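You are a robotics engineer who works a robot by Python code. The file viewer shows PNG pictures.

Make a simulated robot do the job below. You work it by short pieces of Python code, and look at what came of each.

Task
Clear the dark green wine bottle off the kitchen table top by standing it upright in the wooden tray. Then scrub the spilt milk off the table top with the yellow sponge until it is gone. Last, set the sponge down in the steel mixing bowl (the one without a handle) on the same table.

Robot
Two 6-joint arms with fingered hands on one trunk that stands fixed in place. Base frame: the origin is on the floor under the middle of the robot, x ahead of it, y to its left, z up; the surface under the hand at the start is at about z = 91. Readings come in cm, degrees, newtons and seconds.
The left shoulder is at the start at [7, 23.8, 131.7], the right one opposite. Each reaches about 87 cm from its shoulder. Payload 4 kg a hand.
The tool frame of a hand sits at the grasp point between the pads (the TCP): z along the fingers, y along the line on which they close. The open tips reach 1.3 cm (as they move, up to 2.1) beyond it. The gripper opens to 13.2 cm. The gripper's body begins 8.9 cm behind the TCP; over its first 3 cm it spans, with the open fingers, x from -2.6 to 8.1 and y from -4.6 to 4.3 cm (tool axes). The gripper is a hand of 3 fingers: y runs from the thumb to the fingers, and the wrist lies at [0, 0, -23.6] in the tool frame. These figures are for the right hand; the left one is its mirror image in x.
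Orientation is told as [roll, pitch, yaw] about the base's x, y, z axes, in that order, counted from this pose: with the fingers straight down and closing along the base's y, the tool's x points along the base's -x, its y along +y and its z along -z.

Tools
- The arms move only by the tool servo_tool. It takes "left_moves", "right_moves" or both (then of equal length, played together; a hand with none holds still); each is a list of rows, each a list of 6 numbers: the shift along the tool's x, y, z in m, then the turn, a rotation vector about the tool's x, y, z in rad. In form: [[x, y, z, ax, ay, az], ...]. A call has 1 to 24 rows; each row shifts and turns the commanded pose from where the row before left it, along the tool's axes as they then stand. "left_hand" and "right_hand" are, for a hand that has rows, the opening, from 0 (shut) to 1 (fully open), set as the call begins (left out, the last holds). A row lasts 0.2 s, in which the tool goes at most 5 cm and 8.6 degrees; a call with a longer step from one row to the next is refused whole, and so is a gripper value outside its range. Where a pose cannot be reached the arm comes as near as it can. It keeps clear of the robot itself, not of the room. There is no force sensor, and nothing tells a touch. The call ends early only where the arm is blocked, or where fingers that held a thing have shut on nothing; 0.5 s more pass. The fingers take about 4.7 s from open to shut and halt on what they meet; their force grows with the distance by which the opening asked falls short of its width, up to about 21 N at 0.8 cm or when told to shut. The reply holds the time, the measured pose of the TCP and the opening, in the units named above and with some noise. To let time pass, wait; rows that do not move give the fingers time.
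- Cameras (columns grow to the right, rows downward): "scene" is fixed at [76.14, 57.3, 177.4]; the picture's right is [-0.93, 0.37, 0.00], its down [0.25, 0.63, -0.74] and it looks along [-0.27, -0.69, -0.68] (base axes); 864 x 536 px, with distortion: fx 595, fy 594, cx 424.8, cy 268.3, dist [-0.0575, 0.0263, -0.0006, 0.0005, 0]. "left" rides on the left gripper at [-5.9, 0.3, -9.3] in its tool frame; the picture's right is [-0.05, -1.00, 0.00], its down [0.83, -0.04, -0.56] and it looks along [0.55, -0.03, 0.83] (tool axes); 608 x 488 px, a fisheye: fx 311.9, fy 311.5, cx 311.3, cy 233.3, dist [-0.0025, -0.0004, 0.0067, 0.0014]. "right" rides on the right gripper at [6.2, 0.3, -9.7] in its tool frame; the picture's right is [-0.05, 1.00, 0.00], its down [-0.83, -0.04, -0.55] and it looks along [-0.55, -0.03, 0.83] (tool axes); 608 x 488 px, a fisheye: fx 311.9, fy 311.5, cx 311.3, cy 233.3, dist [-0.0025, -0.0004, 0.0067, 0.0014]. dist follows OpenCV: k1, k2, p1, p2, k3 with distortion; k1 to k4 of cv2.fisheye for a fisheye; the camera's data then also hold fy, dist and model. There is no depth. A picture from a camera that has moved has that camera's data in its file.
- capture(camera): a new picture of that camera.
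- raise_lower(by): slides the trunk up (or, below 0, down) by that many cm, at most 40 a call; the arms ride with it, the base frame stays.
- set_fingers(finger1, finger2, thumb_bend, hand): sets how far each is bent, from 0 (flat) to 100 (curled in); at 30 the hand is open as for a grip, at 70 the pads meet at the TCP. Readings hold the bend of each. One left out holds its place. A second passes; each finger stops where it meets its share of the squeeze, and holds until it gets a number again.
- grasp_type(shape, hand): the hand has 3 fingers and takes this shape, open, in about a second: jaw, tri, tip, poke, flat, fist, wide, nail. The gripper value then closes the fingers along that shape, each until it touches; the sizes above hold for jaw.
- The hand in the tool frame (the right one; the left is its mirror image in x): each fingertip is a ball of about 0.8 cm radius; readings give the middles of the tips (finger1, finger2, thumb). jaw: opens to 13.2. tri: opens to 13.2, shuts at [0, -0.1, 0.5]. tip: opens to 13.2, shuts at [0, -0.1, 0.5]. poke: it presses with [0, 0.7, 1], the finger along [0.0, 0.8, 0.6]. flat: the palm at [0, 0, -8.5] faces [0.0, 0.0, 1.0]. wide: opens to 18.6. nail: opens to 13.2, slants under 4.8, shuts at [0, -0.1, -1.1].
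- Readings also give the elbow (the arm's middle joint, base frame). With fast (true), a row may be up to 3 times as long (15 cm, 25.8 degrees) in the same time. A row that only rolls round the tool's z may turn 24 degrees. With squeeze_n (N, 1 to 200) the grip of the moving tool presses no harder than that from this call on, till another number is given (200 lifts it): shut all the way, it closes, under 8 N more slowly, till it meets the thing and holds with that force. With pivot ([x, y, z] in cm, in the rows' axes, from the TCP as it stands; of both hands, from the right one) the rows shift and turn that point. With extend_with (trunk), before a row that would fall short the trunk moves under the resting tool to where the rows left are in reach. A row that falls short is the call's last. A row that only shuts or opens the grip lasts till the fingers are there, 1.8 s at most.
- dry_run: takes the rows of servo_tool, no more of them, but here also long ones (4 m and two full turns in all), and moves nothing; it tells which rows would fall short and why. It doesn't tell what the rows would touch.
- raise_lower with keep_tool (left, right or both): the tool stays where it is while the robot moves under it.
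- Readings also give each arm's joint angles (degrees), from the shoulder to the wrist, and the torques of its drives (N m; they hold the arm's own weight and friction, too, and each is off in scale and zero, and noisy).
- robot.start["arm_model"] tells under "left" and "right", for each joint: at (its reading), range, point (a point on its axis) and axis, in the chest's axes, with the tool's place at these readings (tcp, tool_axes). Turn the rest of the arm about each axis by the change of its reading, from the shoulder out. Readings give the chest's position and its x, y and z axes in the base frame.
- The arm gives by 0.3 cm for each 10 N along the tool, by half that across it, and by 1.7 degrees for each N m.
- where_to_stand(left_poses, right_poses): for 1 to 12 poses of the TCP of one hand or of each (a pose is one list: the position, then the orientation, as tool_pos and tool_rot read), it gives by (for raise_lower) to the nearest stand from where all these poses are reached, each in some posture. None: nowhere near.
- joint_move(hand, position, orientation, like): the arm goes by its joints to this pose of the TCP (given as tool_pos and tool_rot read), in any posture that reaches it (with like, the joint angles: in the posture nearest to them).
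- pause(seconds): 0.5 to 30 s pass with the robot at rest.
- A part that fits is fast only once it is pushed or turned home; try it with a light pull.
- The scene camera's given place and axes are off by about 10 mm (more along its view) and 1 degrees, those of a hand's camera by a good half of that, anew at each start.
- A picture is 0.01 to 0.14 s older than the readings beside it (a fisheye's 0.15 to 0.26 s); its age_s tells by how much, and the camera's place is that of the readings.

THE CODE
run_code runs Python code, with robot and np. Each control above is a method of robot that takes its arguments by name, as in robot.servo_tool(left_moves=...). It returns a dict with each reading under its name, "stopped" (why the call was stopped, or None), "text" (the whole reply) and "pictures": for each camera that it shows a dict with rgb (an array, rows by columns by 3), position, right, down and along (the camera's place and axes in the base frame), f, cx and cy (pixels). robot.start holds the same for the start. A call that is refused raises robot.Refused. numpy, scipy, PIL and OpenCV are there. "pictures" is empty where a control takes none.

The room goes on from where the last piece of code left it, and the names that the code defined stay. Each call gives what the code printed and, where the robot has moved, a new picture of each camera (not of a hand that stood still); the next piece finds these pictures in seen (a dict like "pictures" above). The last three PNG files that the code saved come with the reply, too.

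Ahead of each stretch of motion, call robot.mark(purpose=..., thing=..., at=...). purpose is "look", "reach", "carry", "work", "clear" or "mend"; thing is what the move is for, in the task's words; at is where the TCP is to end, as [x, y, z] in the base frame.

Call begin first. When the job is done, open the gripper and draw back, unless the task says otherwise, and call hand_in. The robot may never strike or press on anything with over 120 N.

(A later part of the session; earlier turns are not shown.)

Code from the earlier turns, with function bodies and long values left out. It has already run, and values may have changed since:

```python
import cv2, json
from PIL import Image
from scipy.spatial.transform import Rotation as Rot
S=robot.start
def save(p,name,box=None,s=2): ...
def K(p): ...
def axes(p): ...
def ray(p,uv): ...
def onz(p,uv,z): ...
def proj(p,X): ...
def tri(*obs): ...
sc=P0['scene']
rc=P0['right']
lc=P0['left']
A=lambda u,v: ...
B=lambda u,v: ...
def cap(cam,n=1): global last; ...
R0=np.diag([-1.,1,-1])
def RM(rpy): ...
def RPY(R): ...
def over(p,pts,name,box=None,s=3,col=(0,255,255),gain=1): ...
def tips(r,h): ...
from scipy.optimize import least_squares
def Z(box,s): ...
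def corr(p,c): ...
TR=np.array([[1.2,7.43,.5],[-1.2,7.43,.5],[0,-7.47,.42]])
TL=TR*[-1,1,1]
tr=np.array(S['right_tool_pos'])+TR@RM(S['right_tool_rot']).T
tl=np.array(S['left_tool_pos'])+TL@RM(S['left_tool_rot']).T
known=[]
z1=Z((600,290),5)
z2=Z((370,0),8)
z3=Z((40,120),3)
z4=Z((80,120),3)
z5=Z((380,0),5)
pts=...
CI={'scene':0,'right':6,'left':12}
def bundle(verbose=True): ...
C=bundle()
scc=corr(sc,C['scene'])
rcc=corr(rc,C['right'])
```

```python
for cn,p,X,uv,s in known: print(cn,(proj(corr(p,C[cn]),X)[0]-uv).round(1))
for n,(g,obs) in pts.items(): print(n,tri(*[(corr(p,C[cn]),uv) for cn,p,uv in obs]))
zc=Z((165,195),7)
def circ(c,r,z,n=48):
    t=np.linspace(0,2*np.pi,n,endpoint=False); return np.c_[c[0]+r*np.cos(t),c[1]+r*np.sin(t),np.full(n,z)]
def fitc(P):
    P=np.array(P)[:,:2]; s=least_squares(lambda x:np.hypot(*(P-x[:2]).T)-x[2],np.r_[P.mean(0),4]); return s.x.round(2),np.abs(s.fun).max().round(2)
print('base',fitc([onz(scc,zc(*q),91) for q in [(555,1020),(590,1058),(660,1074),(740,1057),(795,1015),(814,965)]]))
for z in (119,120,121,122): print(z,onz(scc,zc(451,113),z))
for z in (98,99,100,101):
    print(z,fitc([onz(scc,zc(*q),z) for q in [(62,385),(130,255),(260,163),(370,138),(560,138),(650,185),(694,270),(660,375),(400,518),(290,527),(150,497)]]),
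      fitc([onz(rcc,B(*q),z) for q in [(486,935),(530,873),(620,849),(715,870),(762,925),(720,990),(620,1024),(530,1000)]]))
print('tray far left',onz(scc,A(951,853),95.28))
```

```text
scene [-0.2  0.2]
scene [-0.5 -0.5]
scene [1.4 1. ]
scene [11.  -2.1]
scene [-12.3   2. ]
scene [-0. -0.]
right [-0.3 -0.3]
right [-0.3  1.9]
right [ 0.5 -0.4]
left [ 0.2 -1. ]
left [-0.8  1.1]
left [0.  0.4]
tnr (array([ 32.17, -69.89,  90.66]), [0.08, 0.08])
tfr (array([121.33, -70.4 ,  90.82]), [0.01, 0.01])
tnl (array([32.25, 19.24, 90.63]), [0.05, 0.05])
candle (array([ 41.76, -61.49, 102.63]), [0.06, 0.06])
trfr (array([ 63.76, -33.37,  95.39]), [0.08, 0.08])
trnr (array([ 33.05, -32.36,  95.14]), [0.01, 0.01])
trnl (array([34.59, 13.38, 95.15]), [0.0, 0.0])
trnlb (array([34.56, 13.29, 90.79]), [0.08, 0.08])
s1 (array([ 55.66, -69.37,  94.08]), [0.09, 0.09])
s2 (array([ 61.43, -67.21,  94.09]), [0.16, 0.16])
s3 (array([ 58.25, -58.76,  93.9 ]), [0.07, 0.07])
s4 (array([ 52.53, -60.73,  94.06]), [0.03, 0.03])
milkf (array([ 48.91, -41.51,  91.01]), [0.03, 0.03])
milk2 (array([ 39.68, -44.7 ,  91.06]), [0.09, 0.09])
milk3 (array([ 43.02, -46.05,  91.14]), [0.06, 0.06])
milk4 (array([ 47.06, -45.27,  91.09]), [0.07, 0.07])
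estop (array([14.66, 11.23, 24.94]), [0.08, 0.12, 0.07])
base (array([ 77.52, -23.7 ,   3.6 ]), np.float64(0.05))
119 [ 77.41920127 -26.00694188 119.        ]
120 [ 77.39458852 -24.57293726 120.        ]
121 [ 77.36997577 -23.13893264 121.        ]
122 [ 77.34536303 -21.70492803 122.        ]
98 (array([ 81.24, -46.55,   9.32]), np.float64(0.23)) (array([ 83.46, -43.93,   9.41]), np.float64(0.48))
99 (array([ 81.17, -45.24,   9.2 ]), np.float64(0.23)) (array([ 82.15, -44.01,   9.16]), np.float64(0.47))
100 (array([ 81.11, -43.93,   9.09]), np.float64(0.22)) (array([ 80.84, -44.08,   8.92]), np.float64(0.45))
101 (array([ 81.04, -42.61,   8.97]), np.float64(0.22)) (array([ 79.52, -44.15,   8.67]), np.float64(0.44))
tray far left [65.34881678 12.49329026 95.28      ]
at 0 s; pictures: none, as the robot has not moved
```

```python
k3,k4=known[3],known[4]; known[3]=(k3[0],k3[1],k3[2],k4[3],k3[4]); known[4]=(k4[0],k4[1],k4[2],k3[3],k4[4])
C=bundle(); scc=corr(sc,C['scene']);rcc=corr(rc,C['right'])
print('base',fitc([onz(scc,zc(*q),91) for q in [(555,1020),(590,1058),(660,1074),(740,1057),(795,1015),(814,965)]]))
bc=np.array([77.5,-23.7])
over(scc,np.vstack([circ(bc,3.65,z) for z in (91,100,105,109)]+[circ(bc,1.5,120.6,20)]),'a.png',(165,195,305,355),6,gain=1.7)
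over(rcc,np.vstack([circ(bc,3.65,z) for z in (91,100,105,109)]+[circ(bc,1.5,120.6,20)]),'b.png',(390,250,520,410),6,gain=1.7)
AM=S['arm_model']['right']; ch0=np.array(S['chest position']); CA=np.array(S['chest axes']).T
JI=[0,1,3,4,5,6]; lo=np.array([AM['range'][i][0] for i in JI]); hi=np.array([AM['range'][i][1] for i in JI])
def fk(q,dz=0):
    R=np.eye(3);t=np.zeros(3);P=[]
    for qi,i in zip(q,JI):
        p=np.array(AM['point'][i]);a=np.array(AM['axis'][i]);P.append(R@p+t)
        Ri=Rot.from_rotvec(a/np.linalg.norm(a)*np.radians(qi-AM['at'][i])).as_matrix()
        t=R@(p-Ri@p)+t;R=R@Ri
    w=lambda x:CA@x+ch0+[0,0,dz]
    return w(R@np.array(AM['tcp'])+t),CA@R@np.array(AM['tool_axes']).T,[w(p) for p in P]
def ik(pos,R,q0,dz=0):
    def f(q):
        p,Rq,_=fk(q,dz); return np.r_[p-pos,20*Rot.from_matrix(Rq@R.T).as_rotvec()]
    s=least_squares(f,np.clip(q0,lo+.01,hi-.01),bounds=(lo,hi)); return s.x,np.linalg.norm(s.fun)
q0=np.array(S['right_joint angles'])[JI]
print(fk(q0)[0],RPY(fk(q0)[1]))
def sim(keys,q,n=6,dz=0):
    for (p0,r0),(p1,r1) in zip(keys[:-1],keys[1:]):
        for t in np.linspace(0,1,n+1)[1:]:
            p=np.array(p0)*(1-t)+np.array(p1)*t; r=np.array(r0)*(1-t)+np.array(r1)*t
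            q,e=ik(p,RM(r),q,dz); P=fk(q,dz)[2]
            print(p.round(0),r.round(0),q.round(0),round(e,2),'elb',P[2].round(0),'wr',P[4].round(0))
        print()
    return q
sim([(S['right_tool_pos'],[0,0,0]),([67,-29.5,112],[0,-65,30]),([78.5,-23.1,105],[0,-65,30]),([78.5,-23.1,114],[0,-65,30]),([51,-10,114],[0,-65,55]),([51,-10,106],[0,-65,55]),([44,-20,112],[0,-65,55]),([57,-64,105],[0,0,-70]),([57,-64,93],[0,0,-70]),([43,-42,93],[0,0,-90]),([81,-44,104],[0,0,-70]),([81,-44,95],[0,0,-70])],q0,3)
```

```text
cost 13.133056096689296 max 4.385862013697554
[[ 0.33  0.22 -0.65 -0.06  0.02 -0.08]
 [ 0.06  0.41  0.71 -0.13  0.16 -0.07]
 [-0.52 -0.31 -1.97  0.16  0.14 -0.1 ]]
{'R': (np.float64(95.27), np.float64(0.24)), 'S': (np.float64(93.98), np.float64(0.27)), 'T': (np.float64(90.98), np.float64(0.25))}
tnr [ 32.26 -69.74  90.96] [0.21 0.4  0.27]
tfr [121.32 -70.26  90.96] [0.4  0.62 0.27]
tnl [32.41 19.39 90.97] [0.21 0.17 0.27]
candle [ 41.77 -61.48 102.59] [0.15 0.29 0.34]
trfr [ 63.85 -33.37  95.29] [0.2  0.27 0.24]
trnr [ 33.08 -32.39  95.25] [0.16 0.2  0.24]
trnl [34.65 13.46 95.27] [0.2  0.19 0.25]
trnlb [34.64 13.4  90.97] [0.21 0.2  0.27]
s1 [ 55.71 -69.39  93.98] [0.19 0.4  0.28]
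s2 [ 61.57 -67.31  93.99] [0.25 0.4  0.28]
s3 [ 58.25 -58.71  93.97] [0.2  0.32 0.27]
s4 [ 52.59 -60.76  93.99] [0.17 0.32 0.28]
milkf [ 48.94 -41.51  90.98] [0.17 0.25 0.26]
milk2 [ 39.75 -44.73  90.98] [0.18 0.23 0.26]
milk3 [ 43.09 -46.08  90.99] [0.17 0.24 0.26]
milk4 [ 47.08 -45.27  90.98] [0.17 0.25 0.26]
estop [14.65 11.24 24.89] [0.49 0.44 1.09]
base (array([ 77.58, -23.67,   3.6 ]), np.float64(0.05))
[ 38.15772179 -47.05746517 127.46379283] [ 0.01651648 -0.00578803  0.06778807]
[ 48. -41. 122.] [  0. -22.  10.] [  4. 118. 115. -68.  61. 103.] 0.0 elb [  9. -52. 147.] wr [ 39. -43. 144.]
[ 57. -35. 117.] [  0. -43.  20.] [-17. 126. 115. -71.  17. 100.] 0.0 elb [ 15. -50. 149.] wr [ 42. -41. 134.]
[ 67. -30. 112.] [  0. -65.  30.] [-49. 146. 100. -75. -35. 110.] 0.0 elb [ 29. -42. 147.] wr [ 48. -40. 122.]

[ 71. -27. 110.] [  0. -65.  30.] [-55. 147.  94. -79. -41. 115.] 4.01 elb [ 31. -41. 145.] wr [ 50. -42. 120.]
[ 75. -25. 107.] [  0. -65.  30.] [-58. 147.  89. -82. -44. 117.] 8.53 elb [ 32. -41. 143.] wr [ 50. -43. 118.]
[ 78. -23. 105.] [  0. -65.  30.] [-61. 147.  86. -83. -47. 119.] 13.17 elb [ 32. -41. 142.] wr [ 51. -44. 117.]

[ 78. -23. 108.] [  0. -65.  30.] [-58. 147.  87. -84. -45. 120.] 12.47 elb [ 31. -41. 143.] wr [ 51. -44. 119.]
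[ 78. -23. 111.] [  0. -65.  30.] [-55. 147.  88. -85. -44. 122.] 11.89 elb [ 31. -41. 145.] wr [ 52. -43. 121.]
[ 78. -23. 114.] [  0. -65.  30.] [-52. 147.  89. -86. -43. 124.] 11.41 elb [ 30. -41. 146.] wr [ 52. -43. 123.]

[ 69. -19. 114.] [  0. -65.  38.] [-46. 147. 103. -85. -42. 114.] 7.7 elb [ 29. -41. 148.] wr [ 48. -39. 123.]
[ 60. -14. 114.] [  0. -65.  47.] [-41. 147. 117. -83. -42. 104.] 5.12 elb [ 27. -41. 150.] wr [ 43. -35. 123.]
[ 51. -10. 114.] [  0. -65.  55.] [-37. 147. 130. -81. -42.  93.] 3.72 elb [ 26. -41. 151.] wr [ 37. -31. 123.]

[ 51. -10. 111.] [  0. -65.  55.] [-42. 147. 129. -80. -44.  90.] 4.1 elb [ 27. -41. 150.] wr [ 37. -32. 121.]
[ 51. -10. 109.] [  0. -65.  55.] [-47. 147. 127. -80. -46.  87.] 4.6 elb [ 29. -41. 148.] wr [ 37. -32. 119.]
[ 51. -10. 106.] [  0. -65.  55.] [-52. 147. 126. -80. -48.  85.] 5.19 elb [ 30. -41. 146.] wr [ 37. -33. 116.]

[ 49. -13. 108.] [  0. -65.  55.] [-48. 147. 128. -77. -45.  83.] 0.9 elb [ 29. -41. 147.] wr [ 36. -32. 118.]
[ 46. -17. 110.] [  0. -65.  55.] [-39. 127. 132. -89. -26.  84.] 0.0 elb [ 21. -49. 145.] wr [ 34. -34. 120.]
[ 44. -20. 112.] [  0. -65.  55.] [ -28.  103.  132. -164.   -8.  150.] 2.2 elb [ 13. -55. 137.] wr [ 34. -37. 121.]

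[ 48. -35. 110.] [  0. -43.  13.] [  -9.   90.  134. -123.   53.  132.] 2.2 elb [ 10. -56. 131.] wr [ 35. -36. 128.]
[ 53. -49. 107.] [  0. -22. -28.] [-29. 127. 105. -84.  39. 150.] 0.0 elb [ 19. -49. 147.] wr [ 45. -45. 129.]
[ 57. -64. 105.] [  0.   0. -70.] [-66. 138.  42. -17.  63. 127.] 1.79 elb [ 30. -45. 139.] wr [ 55. -62. 129.]

[ 57. -64. 101.] [  0.   0. -70.] [-66. 136.  49. -19.  55. 129.] 2.77 elb [ 29. -46. 138.] wr [ 54. -62. 125.]
[ 57. -64.  97.] [  0.   0. -70.] [-66. 135.  55. -21.  46. 130.] 4.11 elb [ 29. -46. 138.] wr [ 52. -61. 122.]
[ 57. -64.  93.] [  0.   0. -70.] [-66. 133.  61. -24.  38. 133.] 5.79 elb [ 28. -47. 138.] wr [ 50. -60. 119.]

[ 52. -57.  93.] [  0.   0. -77.] [-66. 137.  68. -24.  41. 144.] 1.27 elb [ 30. -46. 138.] wr [ 51. -56. 117.]
[ 48. -49.  93.] [  0.   0. -83.] [-58. 136.  87. -41.  34. 169.] 0.0 elb [ 28. -46. 141.] wr [ 48. -49. 117.]
[ 43. -42.  93.] [  0.   0. -90.] [-57. 137.  96. -35.  33. 172.] 3.44 elb [ 28. -46. 142.] wr [ 46. -45. 116.]

[ 56. -43.  97.] [  0.   0. -83.] [-58. 147.  83. -22.  35. 162.] 2.38 elb [ 31. -41. 144.] wr [ 53. -45. 120.]
[ 68. -43. 100.] [  0.   0. -77.] [-62. 147.  65.   2.  40. 134.] 8.66 elb [ 32. -41. 141.] wr [ 57. -50. 124.]
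[ 81. -44. 104.] [  0.   0. -70.] [-66. 147.  53.  19.  40. 115.] 16.07 elb [ 33. -41. 140.] wr [ 59. -53. 126.]

[ 81. -44. 101.] [  0.   0. -70.] [-66. 147.  57.  19.  36. 113.] 16.47 elb [ 33. -41. 140.] wr [ 58. -52. 124.]
[ 81. -44.  98.] [  0.   0. -70.] [-66. 147.  60.  19.  31. 112.] 17.07 elb [ 33. -41. 140.] wr [ 57. -51. 122.]
[ 81. -44.  95.] [  0.   0. -70.] [-66. 147.  64.  20.  27. 111.] 17.87 elb [ 33. -41. 140.] wr [ 57. -50. 121.]
at 0 s; pictures: a.png, b.png
```

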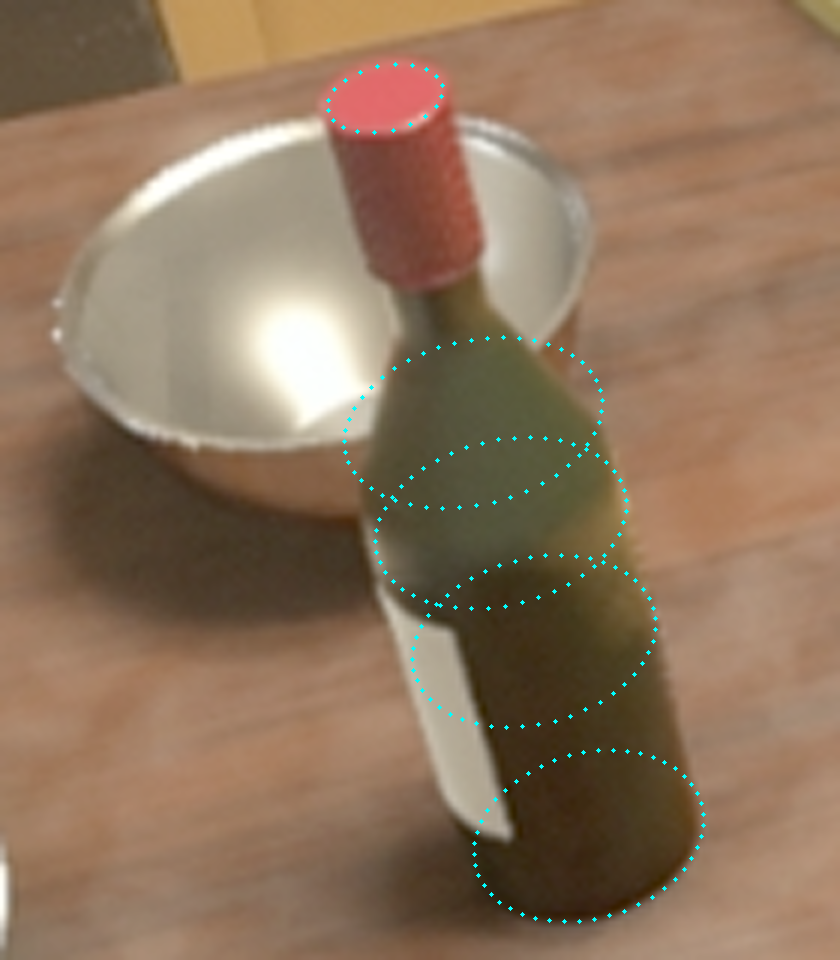

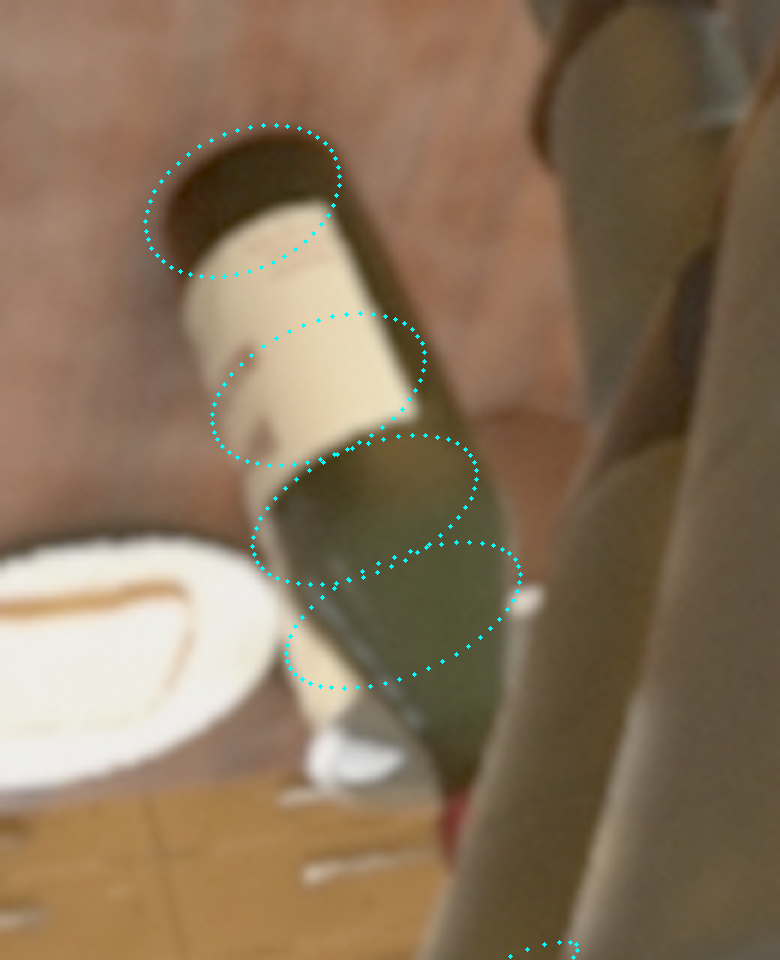

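```python
def HR(az,tilt,up=True):
    # tool z leans by tilt from straight down toward azimuth az; closing axis level; camera on the upper side if up
    a,t=np.radians([az,tilt]); h=np.array([np.cos(a),np.sin(a),0]); z=h*np.sin(t)+np.array([0,0,-np.cos(t)]); x=h*np.cos(t)+np.array([0,0,np.sin(t)])
    if not up: x=-x
    return np.c_[x,np.cross(z,x),z]
rng=np.random.default_rng(0)
def allik(p,R,dz=0,n=25):
    out=[]
    for i in range(n):
        q,e=ik(np.array(p,float),R,rng.uniform(lo,hi),dz)
        if e<.02 and not any(np.abs(q-o).max()<2 for o in out): out.append(q)
    return out
print('q0',q0)
for name,p,az,t,dz in [('pre',[66,-27,108],15,75,0),('grasp',[79,-23,104],15,75,0),('place',[54,-12,105],35,75,0),('sponge',[57,-64,93],-70,20,0),('wipe',[44,-42.5,93],-70,20,0),('wipe0',[44,-42.5,93],0,20,0),('bowl',[81,-44,94],-15,37,-15)]:
    for up in (True,False):
        for q in allik(p,HR(az,t,up),dz): print(name,up,q.round(0),'elb',fk(q,dz)[2][2].round(0))
    print()
```

```text
q0 [ 11.1 119.2 105.1 -59.1  93.5 103.1]
pre True [   9.   22.  109. -145.   42. -100.] elb [ 15. -36. 103.]
pre True [  9.  22. 109.  35. -42.  80.] elb [ 15. -36. 103.]
pre False [   9.   22.  109. -145.   42.   80.] elb [ 15. -36. 103.]
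pre False [   9.   22.  109.   35.  -42. -100.] elb [ 15. -36. 103.]

grasp True [ 30.   7.  73.  37. -33.  59.] elb [ 26. -28. 106.]
grasp True [  30.    7.   73. -143.   33. -121.] elb [ 26. -28. 106.]
grasp False [  30.    7.   73. -143.   33.   59.] elb [ 26. -28. 106.]
grasp False [  30.    7.   73.   37.  -33. -121.] elb [ 26. -28. 106.]

place True [  -8.    5.  124. -134.   52. -127.] elb [  6. -26. 100.]
place True [ -8.   5. 124.  46. -52.  53.] elb [  6. -26. 100.]
place False [  -8.    5.  124.   46.  -52. -127.] elb [  6. -26. 100.]
place False [  -8.    5.  124. -134.   52.   53.] elb [  6. -26. 100.]

sponge True [ 39.  38.  52.  14. -84. 138.] elb [ 25. -43. 114.]
sponge False [ 39.  38.  52.  14. -84. -42.] elb [ 25. -43. 114.]

wipe True [   4.   31.  114.   13. -111.  165.] elb [ 12. -40. 104.]
wipe False [   4.   31.  114.   13. -111.  -15.] elb [ 12. -40. 104.]

wipe0 True [ -43.  112.  117. -121.   30.  -31.] elb [ 17. -54. 138.]
wipe0 True [ -17.   68.  117. -126.   67.  -62.] elb [  7. -54. 120.]
wipe0 True [-17.  68. 117.  54. -67. 118.] elb [  7. -54. 119.]
wipe0 True [-43. 112. 117.  59. -30. 149.] elb [ 17. -54. 138.]
wipe0 False [-17.  68. 117.  54. -67. -62.] elb [  7. -53. 119.]
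wipe0 False [-43. 112. 117.  59. -30. -31.] elb [ 17. -53. 138.]
wipe0 False [ -17.   68.  117. -126.   67.  118.] elb [  7. -54. 119.]
wipe0 False [ -43.  112.  117. -121.   30.  149.] elb [ 17. -54. 138.]

bowl True [ 69.  16.  34.   5. -67.  91.] elb [ 37. -33. 108.]
bowl False [ 69.  16.  34.   5. -67. -89.] elb [ 37. -33. 108.]
at 0 s; pictures: none, as the robot has not moved
```

```python
Rt=RM(S['right_tool_rot']);pt=np.array(S['right_tool_pos'])
def ontoolx(p,uv,x,pt=pt,Rt=Rt):
    o,d=ray(p,uv);o=Rt.T@(o-pt);d=Rt.T@d;return (o+d*(x-o[0])/d[0]).round(2)
for uv,x in [((1462,183),2.2),((1572,357),2.3),((180,320),1.1),((120,515),1.2)]: print(ontoolx(rcc,z3(*uv),x))
for uv,x in [((465,620),1.2),((447,470),1.2),((402,255),1.2)]: print('sc',ontoolx(scc,z2(*uv),x))
print(Rt.T@(tri((rcc,z3(1572,357)),(scc,z2(490,468)))[0]-pt),Rt.T@(tri((rcc,z3(1462,183)),(scc,z2(502,620)))[0]-pt))
bc=np.array([77.6,-23.3])
Rg=HR(20,80); g=np.r_[bc,104.6]
for back in (10,14):
    pre=g-Rg[:,2]*back
    qp,e=ik(pre,Rg,[9,22,109,35,-42,80]);print(pre,RPY(Rg),qp,e)
    for t in np.linspace(0,1,11):
        p,R,P=fk(q0+(qp-q0)*t); d=(pre-pt)/np.linalg.norm(pre-pt)
        print(round(t,1),p.round(0),R[:,2].round(2),'elb',P[2].round(0),'wr',P[4].round(0),'dev',np.linalg.norm(np.cross(p-pt,d)).round(1))
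```

```text
[ 2.2   6.49 -2.37]
[ 2.3   5.41 -5.33]
[ 1.1  -6.66 -2.  ]
[ 1.2  -5.24 -5.13]
sc [ 1.2   7.34 -2.  ]
sc [ 1.2   6.16 -5.16]
sc [ 1.2   3.3  -9.15]
[ 2.2002941   5.88748548 -4.98028318] [ 2.07235379  7.07332874 -1.76234797]
[ 68.34583422 -26.66824089 106.33648178] [-1.27222187e-14  8.00000000e+01 -1.60000000e+02] [ 10.9826836   21.01443154  98.40864655  53.15347856 -33.24059388
  60.0174475 ] 2.3291683849859625e-13
0.0 [ 38. -47. 127.] [ 0.  0. -1.] elb [  7. -52. 148.] wr [ 38. -47. 151.] dev 0.3
0.1 [ 43. -40. 126.] [ 0.17  0.4  -0.9 ] elb [  8. -54. 143.] wr [ 39. -49. 147.] dev 4.4
0.2 [ 47. -34. 128.] [ 0.31  0.71 -0.63] elb [  9. -55. 138.] wr [ 40. -51. 143.] dev 9.8
0.3 [ 51. -31. 132.] [ 0.44  0.85 -0.27] elb [ 10. -56. 132.] wr [ 41. -52. 138.] dev 14.9
0.4 [ 55. -32. 136.] [0.57 0.82 0.09] elb [ 11. -55. 127.] wr [ 42. -51. 133.] dev 18.6
0.5 [ 59. -36. 137.] [0.69 0.64 0.34] elb [ 12. -54. 122.] wr [ 43. -51. 129.] dev 20.3
0.6 [ 63. -40. 135.] [0.81 0.39 0.44] elb [ 13. -52. 117.] wr [ 44. -49. 124.] dev 20.1
0.7 [ 66. -42. 129.] [0.91 0.18 0.37] elb [ 14. -48. 112.] wr [ 45. -46. 120.] dev 18.2
0.8 [ 68. -41. 121.] [0.98 0.09 0.18] elb [ 15. -45. 108.] wr [ 45. -43. 116.] dev 14.6
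0.9 [ 69. -36. 112.] [ 0.99  0.15 -0.03] elb [ 15. -40. 105.] wr [ 46. -39. 113.] dev 8.6
1.0 [ 68. -27. 106.] [ 0.93  0.34 -0.17] elb [ 16. -35. 103.] wr [ 46. -35. 110.] dev 0.0
[ 64.6441679  -28.01553724 107.03107449] [-1.27222187e-14  8.00000000e+01 -1.60000000e+02] [  4.1542156   27.93362176 106.16412518  53.28899522 -30.75921149
  67.10610256] 5.4296910644615865e-14
0.0 [ 38. -47. 127.] [ 0.  0. -1.] elb [  7. -52. 148.] wr [ 38. -47. 151.] dev 0.3
0.1 [ 42. -40. 125.] [ 0.14  0.39 -0.91] elb [  8. -54. 143.] wr [ 39. -49. 147.] dev 4.4
0.2 [ 46. -33. 127.] [ 0.27  0.7  -0.66] elb [  9. -55. 138.] wr [ 40. -50. 142.] dev 9.7
0.3 [ 50. -30. 130.] [ 0.39  0.86 -0.33] elb [ 10. -56. 133.] wr [ 41. -50. 138.] dev 14.6
0.4 [ 54. -30. 134.] [0.52 0.85 0.01] elb [ 11. -56. 128.] wr [ 41. -50. 133.] dev 18.1
0.5 [ 57. -32. 135.] [0.65 0.71 0.27] elb [ 11. -54. 123.] wr [ 42. -49. 129.] dev 19.5
0.6 [ 61. -36. 134.] [0.78 0.49 0.38] elb [ 12. -53. 118.] wr [ 42. -48. 125.] dev 19.0
0.7 [ 64. -39. 129.] [0.89 0.29 0.34] elb [ 12. -50. 114.] wr [ 43. -45. 121.] dev 16.8
0.8 [ 66. -39. 121.] [0.97 0.17 0.19] elb [ 12. -47. 110.] wr [ 43. -43. 117.] dev 13.1
0.9 [ 66. -35. 113.] [ 0.98  0.19 -0.01] elb [ 12. -43. 106.] wr [ 43. -40. 114.] dev 7.5
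1.0 [ 65. -28. 107.] [ 0.93  0.34 -0.17] elb [ 12. -39. 104.] wr [ 43. -36. 111.] dev 0.0
at 0 s; pictures: none, as the robot has not moved
```

```python
for az in (0,10,20):
  for tilt in (60,70,80):
    for pre in ([62,-28,109],[58,-30,112]):
        pre=np.array(pre,float);R=HR(az,tilt)
        qp,e=ik(pre,R,[9,22,109,35,-42,80]); d=(pre-pt)/np.linalg.norm(pre-pt)
        Ps=np.array([fk(q0+(qp-q0)*t)[0] for t in np.linspace(0,1,21)])
        print(az,tilt,pre,qp.round(0),round(e,2),'dev',np.linalg.norm(np.cross(Ps-pt,d),axis=1).max().round(1),'len',np.linalg.norm(np.diff(Ps,axis=0),axis=1).sum().round(0),'xmax',Ps[:,0].max().round(0),'zmax',Ps[:,2].max().round(0))
```

```text
0 60 [ 62. -28. 109.] [ 12.  14. 121.   9. -73.  97.] 0.0 dev 22.1 len 72.0 xmax 65.0 zmax 137.0
0 60 [ 58. -30. 112.] [  9.  27. 130.  17. -77. 108.] 0.0 dev 22.5 len 69.0 xmax 62.0 zmax 138.0
0 70 [ 62. -28. 109.] [  5.  14. 122.   7. -56.  99.] 0.0 dev 19.2 len 65.0 xmax 64.0 zmax 133.0
0 70 [ 58. -30. 112.] [  0.  28. 131.  11. -60. 111.] 0.0 dev 19.4 len 61.0 xmax 61.0 zmax 134.0
0 80 [ 62. -28. 109.] [ -0.  13. 120.   3. -39. 100.] 0.0 dev 16.4 len 58.0 xmax 63.0 zmax 130.0
0 80 [ 58. -30. 112.] [ -6.  26. 130.   3. -44. 114.] 0.0 dev 16.4 len 55.0 xmax 60.0 zmax 129.0
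10 60 [ 62. -28. 109.] [ 11.  24. 119.  26. -68.  94.] 0.0 dev 22.5 len 73.0 xmax 66.0 zmax 138.0
10 60 [ 58. -30. 112.] [  6.  41. 128.  33. -66. 107.] 0.0 dev 22.2 len 67.0 xmax 63.0 zmax 137.0
10 70 [ 62. -28. 109.] [  4.  25. 120.  25. -51.  95.] 0.0 dev 19.6 len 66.0 xmax 64.0 zmax 134.0
10 70 [ 58. -30. 112.] [ -2.  44. 129.  26. -49. 113.] 0.0 dev 18.8 len 59.0 xmax 61.0 zmax 133.0
10 80 [ 62. -28. 109.] [ -1.  25. 118.  23. -34.  94.] 0.0 dev 17.1 len 60.0 xmax 63.0 zmax 131.0
10 80 [ 58. -30. 112.] [ -8.  42. 127.  16. -33. 117.] 0.0 dev 15.8 len 52.0 xmax 59.0 zmax 129.0
20 60 [ 62. -28. 109.] [ 12.  32. 116.  42. -63.  86.] 0.0 dev 23.1 len 75.0 xmax 66.0 zmax 139.0
20 60 [ 58. -30. 112.] [  5.  51. 124.  50. -55.  99.] 0.0 dev 22.2 len 67.0 xmax 63.0 zmax 138.0
20 70 [ 62. -28. 109.] [  5.  34. 116.  44. -46.  85.] 0.0 dev 20.4 len 68.0 xmax 65.0 zmax 136.0
20 70 [ 58. -30. 112.] [ -4.  55. 124.  45. -36. 104.] 0.0 dev 18.9 len 59.0 xmax 61.0 zmax 133.0
20 80 [ 62. -28. 109.] [ -0.  33. 114.  49. -30.  78.] 0.0 dev 18.6 len 64.0 xmax 64.0 zmax 134.0
20 80 [ 58. -30. 112.] [-10.  53. 122.  37. -21. 106.] 0.0 dev 16.3 len 53.0 xmax 59.0 zmax 130.0
at 0 s; pictures: none, as the robot has not moved
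```

```python
from scipy.spatial.transform import Slerp
def show(r,h='right'):
    print('t',r['t'],'stopped',r['stopped'],'pos',r[h+'_tool_pos'],'rot',r[h+'_tool_rot'],'open',r[h+'_opening'],'bend',r[h+'_bend'],'\n  tips',r[h+'_fingertips'],'q',r[h+'_joint angles'],'tau',r[h+'_joint torques'],'chest',r['chest position'])
Rg=HR(10,80); pre=np.array([61,-26.3,108.5])
qp,e=ik(pre,Rg,[9,22,109,35,-42,80]);print(qp,e)
gp=np.r_[bc,104.4]+Rg[:,2]*2.7
robot.mark(purpose='reach',thing='dark green wine bottle',at=gp.round(1).tolist())
r=robot.joint_move(hand='right',position=pre.tolist(),orientation=RPY(Rg).round(2).tolist(),like=np.insert(qp,2,0).round(1).tolist())
print(r['text'])
cp,cR=pre.copy(),Rg.copy()
```

```text
[ -2.52367061  20.46975653 119.93038081  20.81293965 -35.40284235
  91.77163554] 6.609232421622562e-14
Traceback (most recent call last):
  File "code11", line 9, in <module>
    r=robot.joint_move(hand='right',position=pre.tolist(),orientation=RPY(Rg).round(2).tolist(),like=np.insert(qp,2,0).round(1).tolist())
Refused: it found no way there; nothing moved
at 0 s; pictures: scene
```

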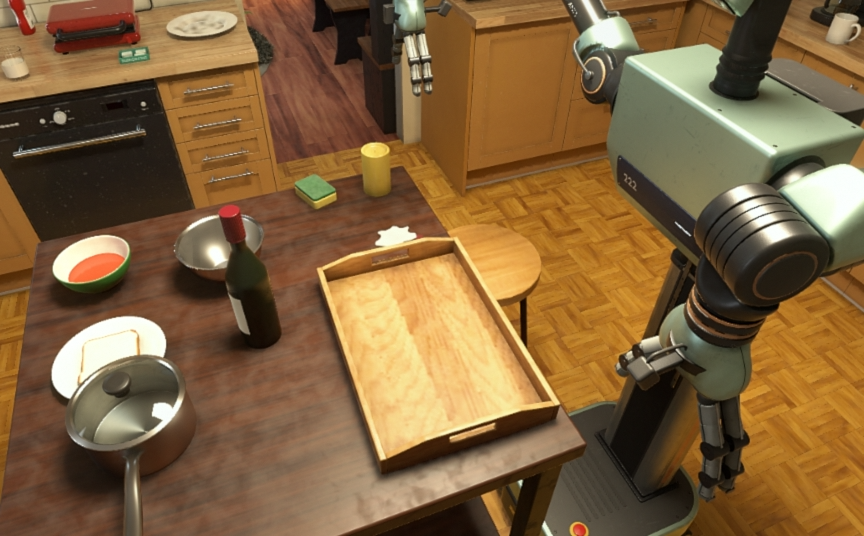

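```python
def pose(p,R): return [round(float(v),2) for v in np.r_[p,RPY(R)]]
for name,p,az,t in [('pre',pre,10,80),('grasp',gp,10,80),('grasp',[80,-22.4,104],20,80),('grasp',[80,-22,104],30,80),('place',[54,-8,105],45,80),('sponge',[57,-64,93],-70,20),('wipe',[44,-42.5,93],-70,20),('wipe0',[44,-42.5,93],-20,20),('bowl',[81,-44,94],-15,37)]:
    r=robot.where_to_stand(right_poses=[pose(p,HR(az,t))]); print(name,az,ik(np.array(p,float),HR(az,t),qp)[0].round(0),r['text'])
def row(p0,R0_,p1,R1): return np.r_[R0_.T@(np.array(p1)-p0)/100,Rot.from_matrix(R0_.T@R1).as_rotvec()].tolist()
print(robot.dry_run(right_moves=[row(pt,Rt,pre,Rg)])['text'])
print(robot.dry_run(right_moves=[row(pt,Rt,pre,HR(10,80,False))])['text'])
```

```text
pre 10 [ -3.  20. 120.  21. -35.  92.] by: 0.0
grasp 10 [ 30.   4.  70.  33. -23.  60.] by: -20.0
grasp 20 [ 32.   8.  66.  59. -30.  38.] by: -20.0
grasp 30 [ 37.  11.  57.  76. -39.  21.] by: -20.0
place 45 [ -5.   2. 118.  60. -54.  38.] by: 0.0
sponge -70 [ 39.  38.  52.  14. -84. 138.] by: -10.0
wipe -70 [   4.   31.  114.   13. -111.  165.] by: 0.0
wipe0 -20 [-11.  56. 119.  41. -81. 135.] by: 0.0
bowl -15 [ 67.  15.  11.   6. -39.  90.] by: None
right hand would fall short: row 1 (row 1: the arm can't take that pose from this posture; short by 21.5 cm and 102.0 degrees; another posture of the arm reaches the last pose; with extend_with the robot looks for a place from which the rows are in reach)
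right fingertips at the last pose, as now bent (base frame): [[62.9, -33.3, 109.8], [62.5, -33.4, 107.4], [60.0, -18.7, 108.6]]
right hand would fall short: row 1 (row 1: the arm can't take that pose from this posture; short by 26.9 cm and 60.0 degrees; another posture of the arm reaches the last pose; with extend_with the robot looks for a place from which the rows are in reach)
right fingertips at the last pose, as now bent (base frame): [[59.9, -18.8, 107.4], [60.3, -18.7, 109.8], [62.6, -33.4, 108.6]]
at 0 s; pictures: scene
```

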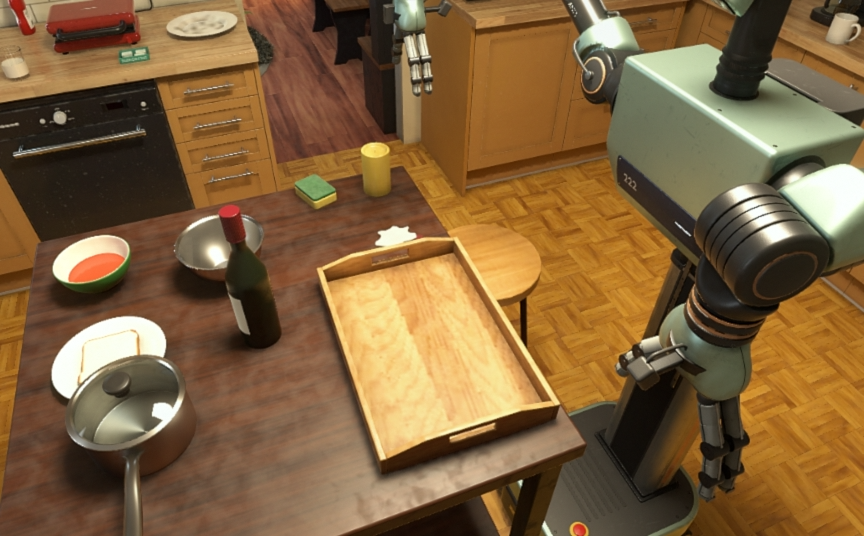

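```python
res=[]
for az in (0,10,20,30):
  for tilt in (80,90):
    for pr in ([61,-26.3,108.5],[62,-29,110],[58,-30,112],[58,-33,112],[62,-33,114],[56,-34,116]):
        pr=np.array(pr,float);R=HR(az,tilt)
        q,e=ik(pr,R,[9,22,109,35,-42,80]); d=(pr-pt)/np.linalg.norm(pr-pt); ts=np.linspace(0,1,21)
        Ps=np.array([fk(q0+(q-q0)*t)[0] for t in ts])
        if e<.01: res.append((np.linalg.norm(Ps-(pt+np.outer(ts,pr-pt)),axis=1).max().round(1),np.linalg.norm(np.cross(Ps-pt,d),axis=1).max().round(1),az,tilt,pr,q.round(0)))
for x in sorted(res,key=lambda x:x[0]): print(*x)
```

```text
13.4 12.0 20 90 [ 58. -33. 112.] [-14.  55. 116.   6.  -1. 137.]
14.1 11.7 10 90 [ 58. -33. 112.] [-14.  47. 121. -12. -15. 147.]
14.4 13.4 0 90 [ 61.  -26.3 108.5] [ -6.   7. 117.  -2. -22.  99.]
14.9 14.0 0 90 [ 62. -29. 110.] [ -3.  15. 117.  -2. -24. 107.]
15.1 13.2 10 90 [ 58. -30. 112.] [-11.  37. 123.   4. -18. 122.]
15.3 15.0 10 90 [ 61.  -26.3 108.5] [ -6.  18. 115.  25. -19.  85.]
15.7 15.4 10 90 [ 62. -29. 110.] [ -4.  25. 114.  24. -18.  92.]
15.8 13.3 0 90 [ 58. -33. 112.] [-12.  34. 124. -15. -26. 137.]
15.8 15.2 10 90 [ 62. -33. 114.] [ -3.  40. 116.  18. -18. 113.]
15.9 14.6 0 90 [ 62. -33. 114.] [ -2.  29. 120.  -2. -28. 121.]
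16.0 13.5 0 90 [ 58. -30. 112.] [-10.  23. 126.  -9. -27. 120.]
16.0 15.3 20 80 [ 58. -33. 112.] [-14.  64. 119.  29. -12. 122.]
16.3 15.7 20 90 [ 58. -30. 112.] [-12.  47. 118.  42.  -8.  94.]
16.4 15.9 0 80 [ 61.  -26.3 108.5] [ -2.   8. 122.   2. -39.  97.]
16.4 15.1 10 80 [ 58. -33. 112.] [-12.  54. 125.  10. -26. 133.]
16.5 11.9 0 90 [ 56. -34. 116.] [-15.  50. 132. -22. -34. 158.]
16.8 16.6 10 80 [ 61.  -26.3 108.5] [ -3.  20. 120.  21. -35.  92.]
17.0 16.6 0 80 [ 62. -29. 110.] [  0.  17. 121.   4. -41. 103.]
17.0 15.8 10 80 [ 58. -30. 112.] [ -8.  42. 127.  16. -33. 117.]
17.0 16.3 20 80 [ 58. -30. 112.] [-10.  53. 122.  37. -21. 106.]
17.3 17.2 10 80 [ 62. -29. 110.] [ -0.  28. 118.  24. -35.  97.]
17.8 16.4 0 80 [ 58. -30. 112.] [ -6.  26. 130.   3. -44. 114.]
17.8 16.4 0 80 [ 58. -33. 112.] [ -8.  39. 128.   2. -40. 127.]
17.9 14.7 0 80 [ 56. -34. 116.] [-12.  59. 135.  -2. -44. 151.]
17.9 17.5 10 80 [ 62. -33. 114.] [  0.  44. 119.  27. -33. 110.]
17.9 17.9 20 90 [ 61.  -26.3 108.5] [ -4.  27. 112.  63. -18.  56.]
18.0 18.0 20 80 [ 61.  -26.3 108.5] [ -2.  30. 116.  45. -31.  78.]
18.1 17.4 0 80 [ 62. -33. 114.] [  2.  32. 123.   9. -44. 115.]
18.7 18.7 20 80 [ 62. -29. 110.] [  0.  37. 114.  50. -29.  80.]
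18.7 18.7 20 90 [ 62. -29. 110.] [ -3.  34. 110.  68. -16.  58.]
19.2 19.1 20 80 [ 62. -33. 114.] [  0.  52. 114.  56. -25.  88.]
19.2 19.2 20 90 [ 62. -33. 114.] [ -3.  47. 111.  71. -12.  68.]
20.3 20.2 30 80 [ 58. -30. 112.] [ -8.  58. 116.  85. -18.  62.]
20.5 20.3 30 80 [ 61.  -26.3 108.5] [  0.  36. 110.  73. -32.  56.]
21.2 20.8 30 90 [ 61.  -26.3 108.5] [ -2.  33. 106.  97. -24.  29.]
21.5 21.3 30 80 [ 62. -29. 110.] [  2.  42. 107.  80. -31.  54.]
22.2 21.8 30 90 [ 62. -29. 110.] [  0.  38. 103. 104. -24.  27.]
22.3 22.2 30 80 [ 62. -33. 114.] [  3.  54. 107.  92. -28.  54.]
22.3 22.3 30 90 [ 58. -30. 112.] [-10.  52. 112. 124. -13.  18.]
22.7 22.6 30 80 [ 58. -33. 112.] [-12.  67. 112. 114. -12.  39.]
23.0 22.9 30 90 [ 62. -33. 114.] [  0.  50. 103. 117. -22.  25.]
24.7 24.5 30 90 [ 58. -33. 112.] [-12.  58. 109. 153. -14.  -7.]
at 0 s; pictures: none, as the robot has not moved
```

```python
robot.mark(purpose='reach',thing='dark green wine bottle',at=gp.round(1).tolist())
for az,tilt,pr in [(10,87,[59,-29,111]),(10,90,[58,-30,112]),(10,90,[62,-33,114]),(10,90,[58,-33,112]),(15,85,[60,-35,118])]:
    pr=np.array(pr,float);R=HR(az,tilt);q,e=ik(pr,R,[9,22,109,35,-42,80])
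    rpy=[0,tilt,az-180]; assert np.allclose(RM(rpy),R)
    try:
        r=robot.joint_move(hand='right',position=pr.tolist(),orientation=rpy,like=np.insert(q,2,0).round(1).tolist())
        print(az,tilt,pr,q.round(0));print(r['text']);cp,cR=pr.copy(),R.copy();break
    except robot.Refused as ex: print(az,tilt,pr,q.round(0),ex)
```

```text
10 87 [ 59. -29. 111.] [ -8.  32. 122.  14. -23. 108.] it found no way there; nothing moved
10 90 [ 58. -30. 112.] [-11.  37. 123.   4. -18. 122.]
t: 6.5
left_tool_pos: [41.03, 36.25, 125.95]
left_tool_rot: [-0.2, 0.1, -0.1]
left_opening: 13.2
left_shape: jaw
left_bend: [30.0, 30.0, 30.0]
left_fingertips: [[-1.2, 7.37, 0.53], [1.21, 7.44, 0.48], [0.02, -7.47, 0.39]]
left_joint angles: [-1.4, 146.5, 0.0, 112.7, -36.0, 69.8, -77.0]
left_joint torques: [8.47, 7.9, 0.12, -3.91, -0.08, -0.09, 0.0]
left_elbow: [10.63, 41.35, 158.27]
right_tool_pos: [58.02, -30.08, 111.97]
right_tool_rot: [-41.9, 90.0, 147.9]
right_opening: 13.21
right_shape: jaw
right_bend: [30.0, 30.0, 30.0]
right_fingertips: [[1.14, 7.46, 0.5], [-1.17, 7.43, 0.54], [0.01, -7.46, 0.44]]
right_joint angles: [-59.2, 142.9, 0.0, 123.8, 139.4, 84.2, 71.1]
right_joint torques: [11.83, 3.83, -0.57, -0.93, -0.3, 0.89, 0.05]
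right_elbow: [30.26, -43.21, 141.99]
trunk travel left (down, up): [-76.3, 17.7]
chest position: [0.38, -0.05, 131.77]
chest axes: [[1.0, 0.0, -0.0023], [0.0, 1.0, 0.0], [0.0023, 0.0, 1.0]]
at 6 s; pictures: scene, right
```

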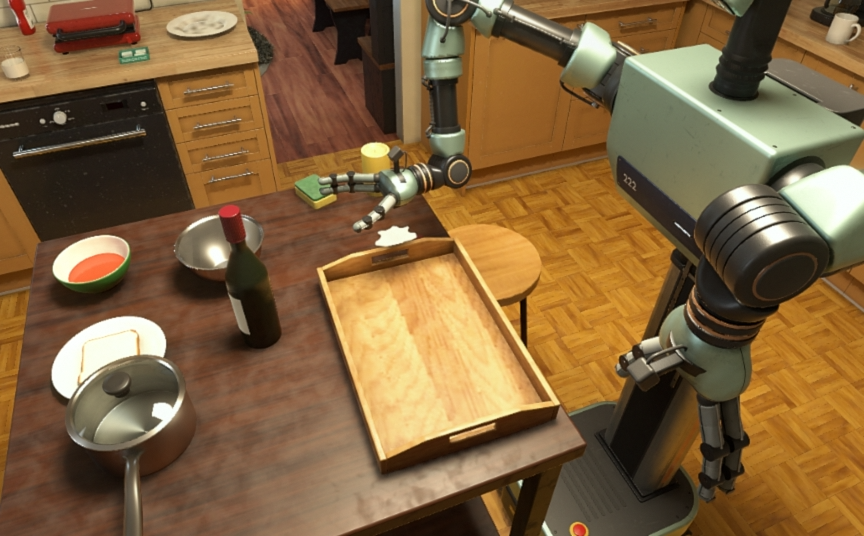

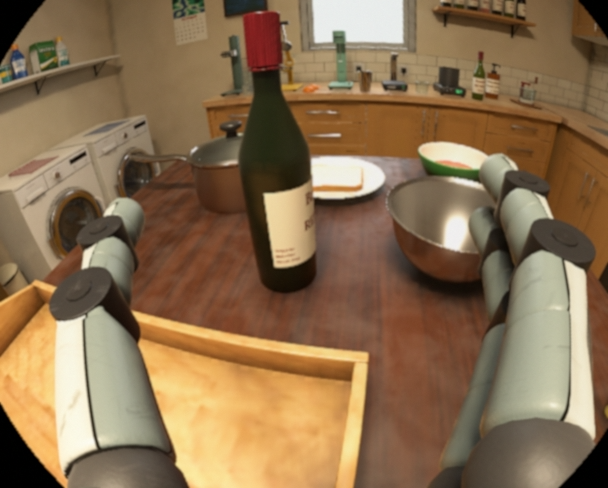

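```python
P1=dict(seen); r1=r
q1=np.array(r['right_joint angles'])[JI]
def jpath(qa,qb,verbose=True,dz=0):
    pa,pb=fk(qa,dz)[0],fk(qb,dz)[0];L=np.linalg.norm(pb-pa);d=(pb-pa)/max(L,1e-6);dev=[];zs=[]
    for t in np.linspace(0,1,11):
        p,R,P=fk(qa+(qb-qa)*t,dz);s=np.clip((p-pa)@d,0,L);dev.append(np.linalg.norm(p-pa-s*d));zs.append(p[2])
        if verbose: print(round(t,1),p.round(0),R[:,2].round(2),'elb',P[2].round(0),'wr',P[4].round(0),'dev',dev[-1].round(1))
    return round(max(dev),1),round(min(pa[2],pb[2])-min(zs),1)
print(fk(q1)[0],fk(q1)[1].round(2)); print(jpath(q0,q1))
for p,az,t in [([61,-26.3,108.5],10,80),([61,-26.3,112],-10,80)]:
    for q in allik(p,HR(az,t)): print(p,az,q.round(0));print(jpath(q1,q))
pr=corr(P1['right'],C['right'])
over(pr,np.vstack([circ(bc,3.8,z) for z in (91,100,106)]+[circ(bc,1.6,120.6,20),circ([81,-44],9,100)]),'a.png',(200,0,520,320),3,gain=1.5)
```

```text
[ 57.80338006 -29.91641149 112.14244963] [[-0.    0.17  0.99]
 [-0.   -0.99  0.17]
 [ 1.   -0.    0.  ]]
0.0 [ 38. -47. 127.] [ 0.  0. -1.] elb [  7. -52. 148.] wr [ 38. -47. 151.] dev 0.0
0.1 [ 35. -39. 125.] [-0.2   0.29 -0.94] elb [  9. -51. 149.] wr [ 40. -46. 148.] dev 8.1
0.2 [ 33. -31. 126.] [-0.37  0.55 -0.75] elb [ 11. -50. 149.] wr [ 42. -44. 144.] dev 15.5
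0.3 [ 32. -25. 129.] [-0.45  0.75 -0.47] elb [ 13. -50. 150.] wr [ 43. -43. 140.] dev 21.6
0.4 [ 33. -20. 132.] [-0.42  0.89 -0.16] elb [ 16. -49. 150.] wr [ 43. -41. 136.] dev 25.8
0.5 [ 37. -18. 135.] [-0.26  0.95  0.14] elb [ 18. -48. 150.] wr [ 43. -40. 131.] dev 27.9
0.6 [ 42. -17. 136.] [-0.    0.93  0.36] elb [ 21. -47. 149.] wr [ 42. -39. 127.] dev 27.5
0.7 [ 49. -18. 134.] [0.31 0.83 0.46] elb [ 24. -46. 148.] wr [ 41. -38. 123.] dev 24.4
0.8 [ 54. -21. 129.] [0.62 0.66 0.42] elb [ 26. -45. 146.] wr [ 39. -36. 119.] dev 18.7
0.9 [ 58. -25. 121.] [0.87 0.43 0.25] elb [ 28. -44. 145.] wr [ 37. -35. 115.] dev 10.3
1.0 [ 58. -30. 112.] [0.99 0.17 0.  ] elb [ 31. -43. 142.] wr [ 35. -34. 112.] dev 0.0
(np.float64(27.9), np.float64(0.0))
[61, -26.3, 108.5] 10 [  -3.   20.  120. -159.   35.  -88.]
0.0 [ 58. -30. 112.] [0.99 0.17 0.  ] elb [ 31. -43. 142.] wr [ 35. -34. 112.] dev 0.0
0.1 [ 55. -26. 119.] [0.85 0.47 0.21] elb [ 26. -48. 142.] wr [ 34. -37. 113.] dev 8.3
0.2 [ 48. -22. 123.] [0.6  0.71 0.37] elb [ 20. -52. 140.] wr [ 34. -39. 114.] dev 16.3
0.3 [ 41. -20. 124.] [0.31 0.87 0.39] elb [ 15. -55. 136.] wr [ 33. -41. 114.] dev 22.8
0.4 [ 35. -19. 120.] [0.07 0.97 0.25] elb [ 11. -56. 132.] wr [ 33. -41. 114.] dev 27.0
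0.5 [ 32. -18. 114.] [-0.02  1.    0.01] elb [  7. -55. 126.] wr [ 33. -41. 113.] dev 28.4
0.6 [ 34. -18. 107.] [ 0.06  0.97 -0.25] elb [  5. -54. 120.] wr [ 33. -41. 113.] dev 26.9
0.7 [ 40. -19. 102.] [ 0.29  0.86 -0.42] elb [  4. -51. 114.] wr [ 33. -39. 112.] dev 22.9
0.8 [ 48. -21. 101.] [ 0.57  0.68 -0.46] elb [  5. -46. 109.] wr [ 35. -37. 111.] dev 16.1
0.9 [ 56. -24. 103.] [ 0.82  0.44 -0.36] elb [  6. -41. 105.] wr [ 36. -34. 112.] dev 8.2
1.0 [ 61. -26. 108.] [ 0.97  0.17 -0.17] elb [  9. -35. 102.] wr [ 38. -30. 113.] dev 0.0
(np.float64(28.4), np.float64(8.0))
[61, -26.3, 108.5] 10 [ -3.  20. 120.  21. -35.  92.]
0.0 [ 58. -30. 112.] [0.99 0.17 0.  ] elb [ 31. -43. 142.] wr [ 35. -34. 112.] dev 0.0
0.1 [ 57. -31. 113.] [0.97 0.25 0.  ] elb [ 26. -48. 142.] wr [ 34. -37. 113.] dev 1.7
0.2 [ 56. -31. 115.] [0.94 0.33 0.02] elb [ 20. -52. 140.] wr [ 34. -39. 114.] dev 3.1
0.3 [ 55. -31. 115.] [0.92 0.4  0.03] elb [ 15. -55. 136.] wr [ 33. -41. 114.] dev 4.2
0.4 [ 54. -31. 115.] [0.89 0.45 0.04] elb [ 11. -56. 132.] wr [ 33. -41. 114.] dev 4.9
0.5 [ 53. -30. 114.] [0.88 0.48 0.04] elb [  7. -55. 126.] wr [ 33. -41. 113.] dev 4.9
0.6 [ 54. -30. 113.] [0.88 0.47 0.02] elb [  5. -54. 120.] wr [ 33. -41. 113.] dev 4.2
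0.7 [ 55. -29. 111.] [ 0.9   0.43 -0.01] elb [  4. -51. 114.] wr [ 33. -39. 112.] dev 3.3
0.8 [ 57. -28. 110.] [ 0.93  0.37 -0.06] elb [  5. -46. 109.] wr [ 35. -37. 111.] dev 2.4
0.9 [ 59. -27. 109.] [ 0.96  0.27 -0.11] elb [  6. -41. 105.] wr [ 36. -34. 112.] dev 1.3
1.0 [ 61. -26. 109.] [ 0.97  0.17 -0.17] elb [  9. -35. 102.] wr [ 38. -30. 113.] dev 0.0
(np.float64(4.9), np.float64(0.0))
[61, -26.3, 112] -10 [  2.  -5. 125. -15. -47.  97.]
0.0 [ 58. -30. 112.] [0.99 0.17 0.  ] elb [ 31. -43. 142.] wr [ 35. -34. 112.] dev 0.0
0.1 [ 57. -30. 114.] [0.96 0.28 0.02] elb [ 25. -49. 141.] wr [ 34. -37. 113.] dev 2.0
0.2 [ 55. -30. 115.] [0.92 0.39 0.05] elb [ 18. -53. 138.] wr [ 33. -39. 114.] dev 4.2
0.3 [ 53. -29. 115.] [0.88 0.47 0.09] elb [ 12. -55. 133.] wr [ 32. -40. 113.] dev 6.1
0.4 [ 51. -28. 115.] [0.85 0.51 0.11] elb [  8. -56. 127.] wr [ 31. -40. 113.] dev 7.2
0.5 [ 51. -27. 114.] [0.85 0.51 0.1 ] elb [  4. -54. 120.] wr [ 31. -39. 112.] dev 7.3
0.6 [ 52. -26. 113.] [0.88 0.46 0.09] elb [  3. -50. 113.] wr [ 32. -37. 111.] dev 6.4
0.7 [ 55. -26. 112.] [0.93 0.35 0.06] elb [  3. -44. 107.] wr [ 33. -34. 111.] dev 4.8
0.8 [ 58. -26. 112.] [0.98 0.19 0.01] elb [  5. -37. 102.] wr [ 34. -31. 111.] dev 2.8
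0.9 [ 60. -26. 112.] [ 1.    0.01 -0.06] elb [  8. -29. 100.] wr [ 36. -27. 113.] dev 0.9
1.0 [ 61. -26. 112.] [ 0.97 -0.17 -0.17] elb [ 11. -21. 100.] wr [ 38. -22. 116.] dev 0.0
(np.float64(7.3), np.float64(0.5))
at 6 s; pictures: a.png
```

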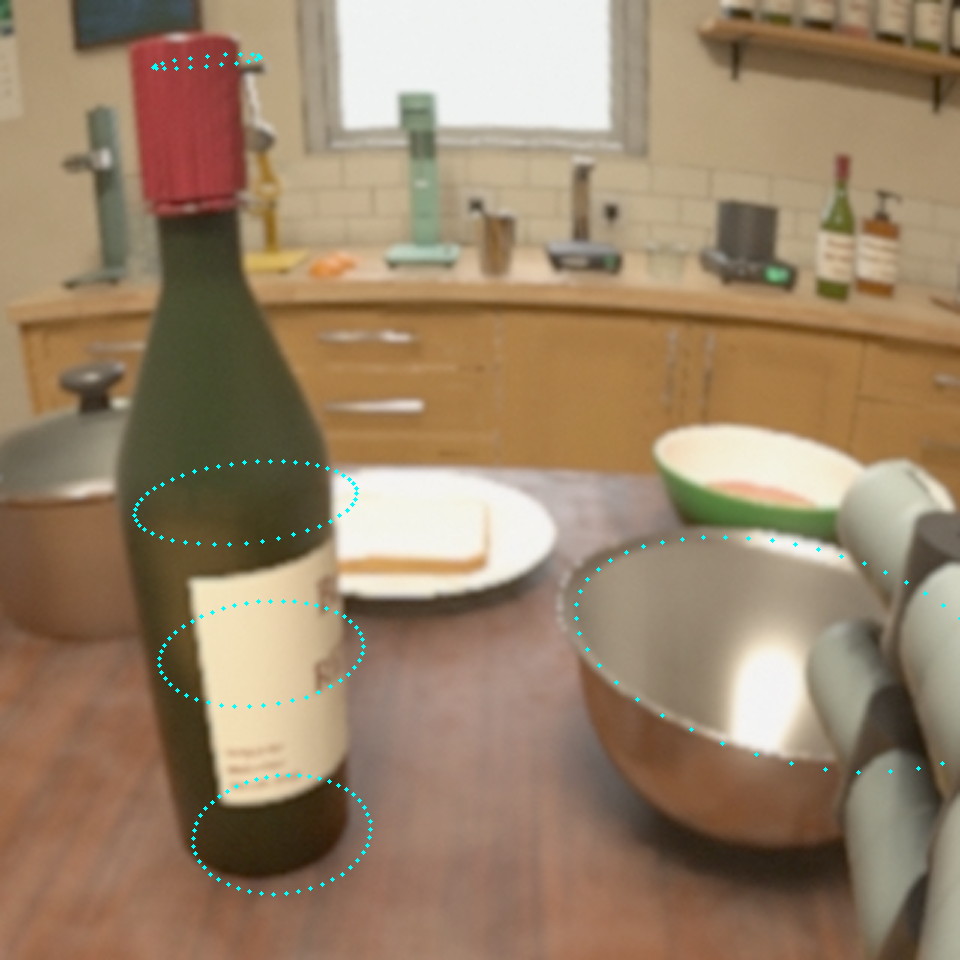

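```python
robot.mark(purpose='reach',thing='dark green wine bottle',at=[80.5,-22.2,104.0])
pr_=np.array([61,-25.8,108.5]);R=HR(10,80);q,e=ik(pr_,R,[9,22,109,35,-42,80]);print(q,jpath(q1,q,False))
try:
    r=robot.joint_move(hand='right',position=pr_.tolist(),orientation=[0,80,-170],like=np.insert(q,2,0).round(1).tolist())
    show(r);cp,cR=pr_.copy(),R.copy()
except robot.Refused as ex: print(ex)
```

```text
[ -2.38296569  18.96046992 120.11962995  20.40961208 -35.98431971
  90.68841599] (np.float64(4.9), np.float64(0.0))
it found no way there; nothing moved
at 6 s; pictures: scene
```

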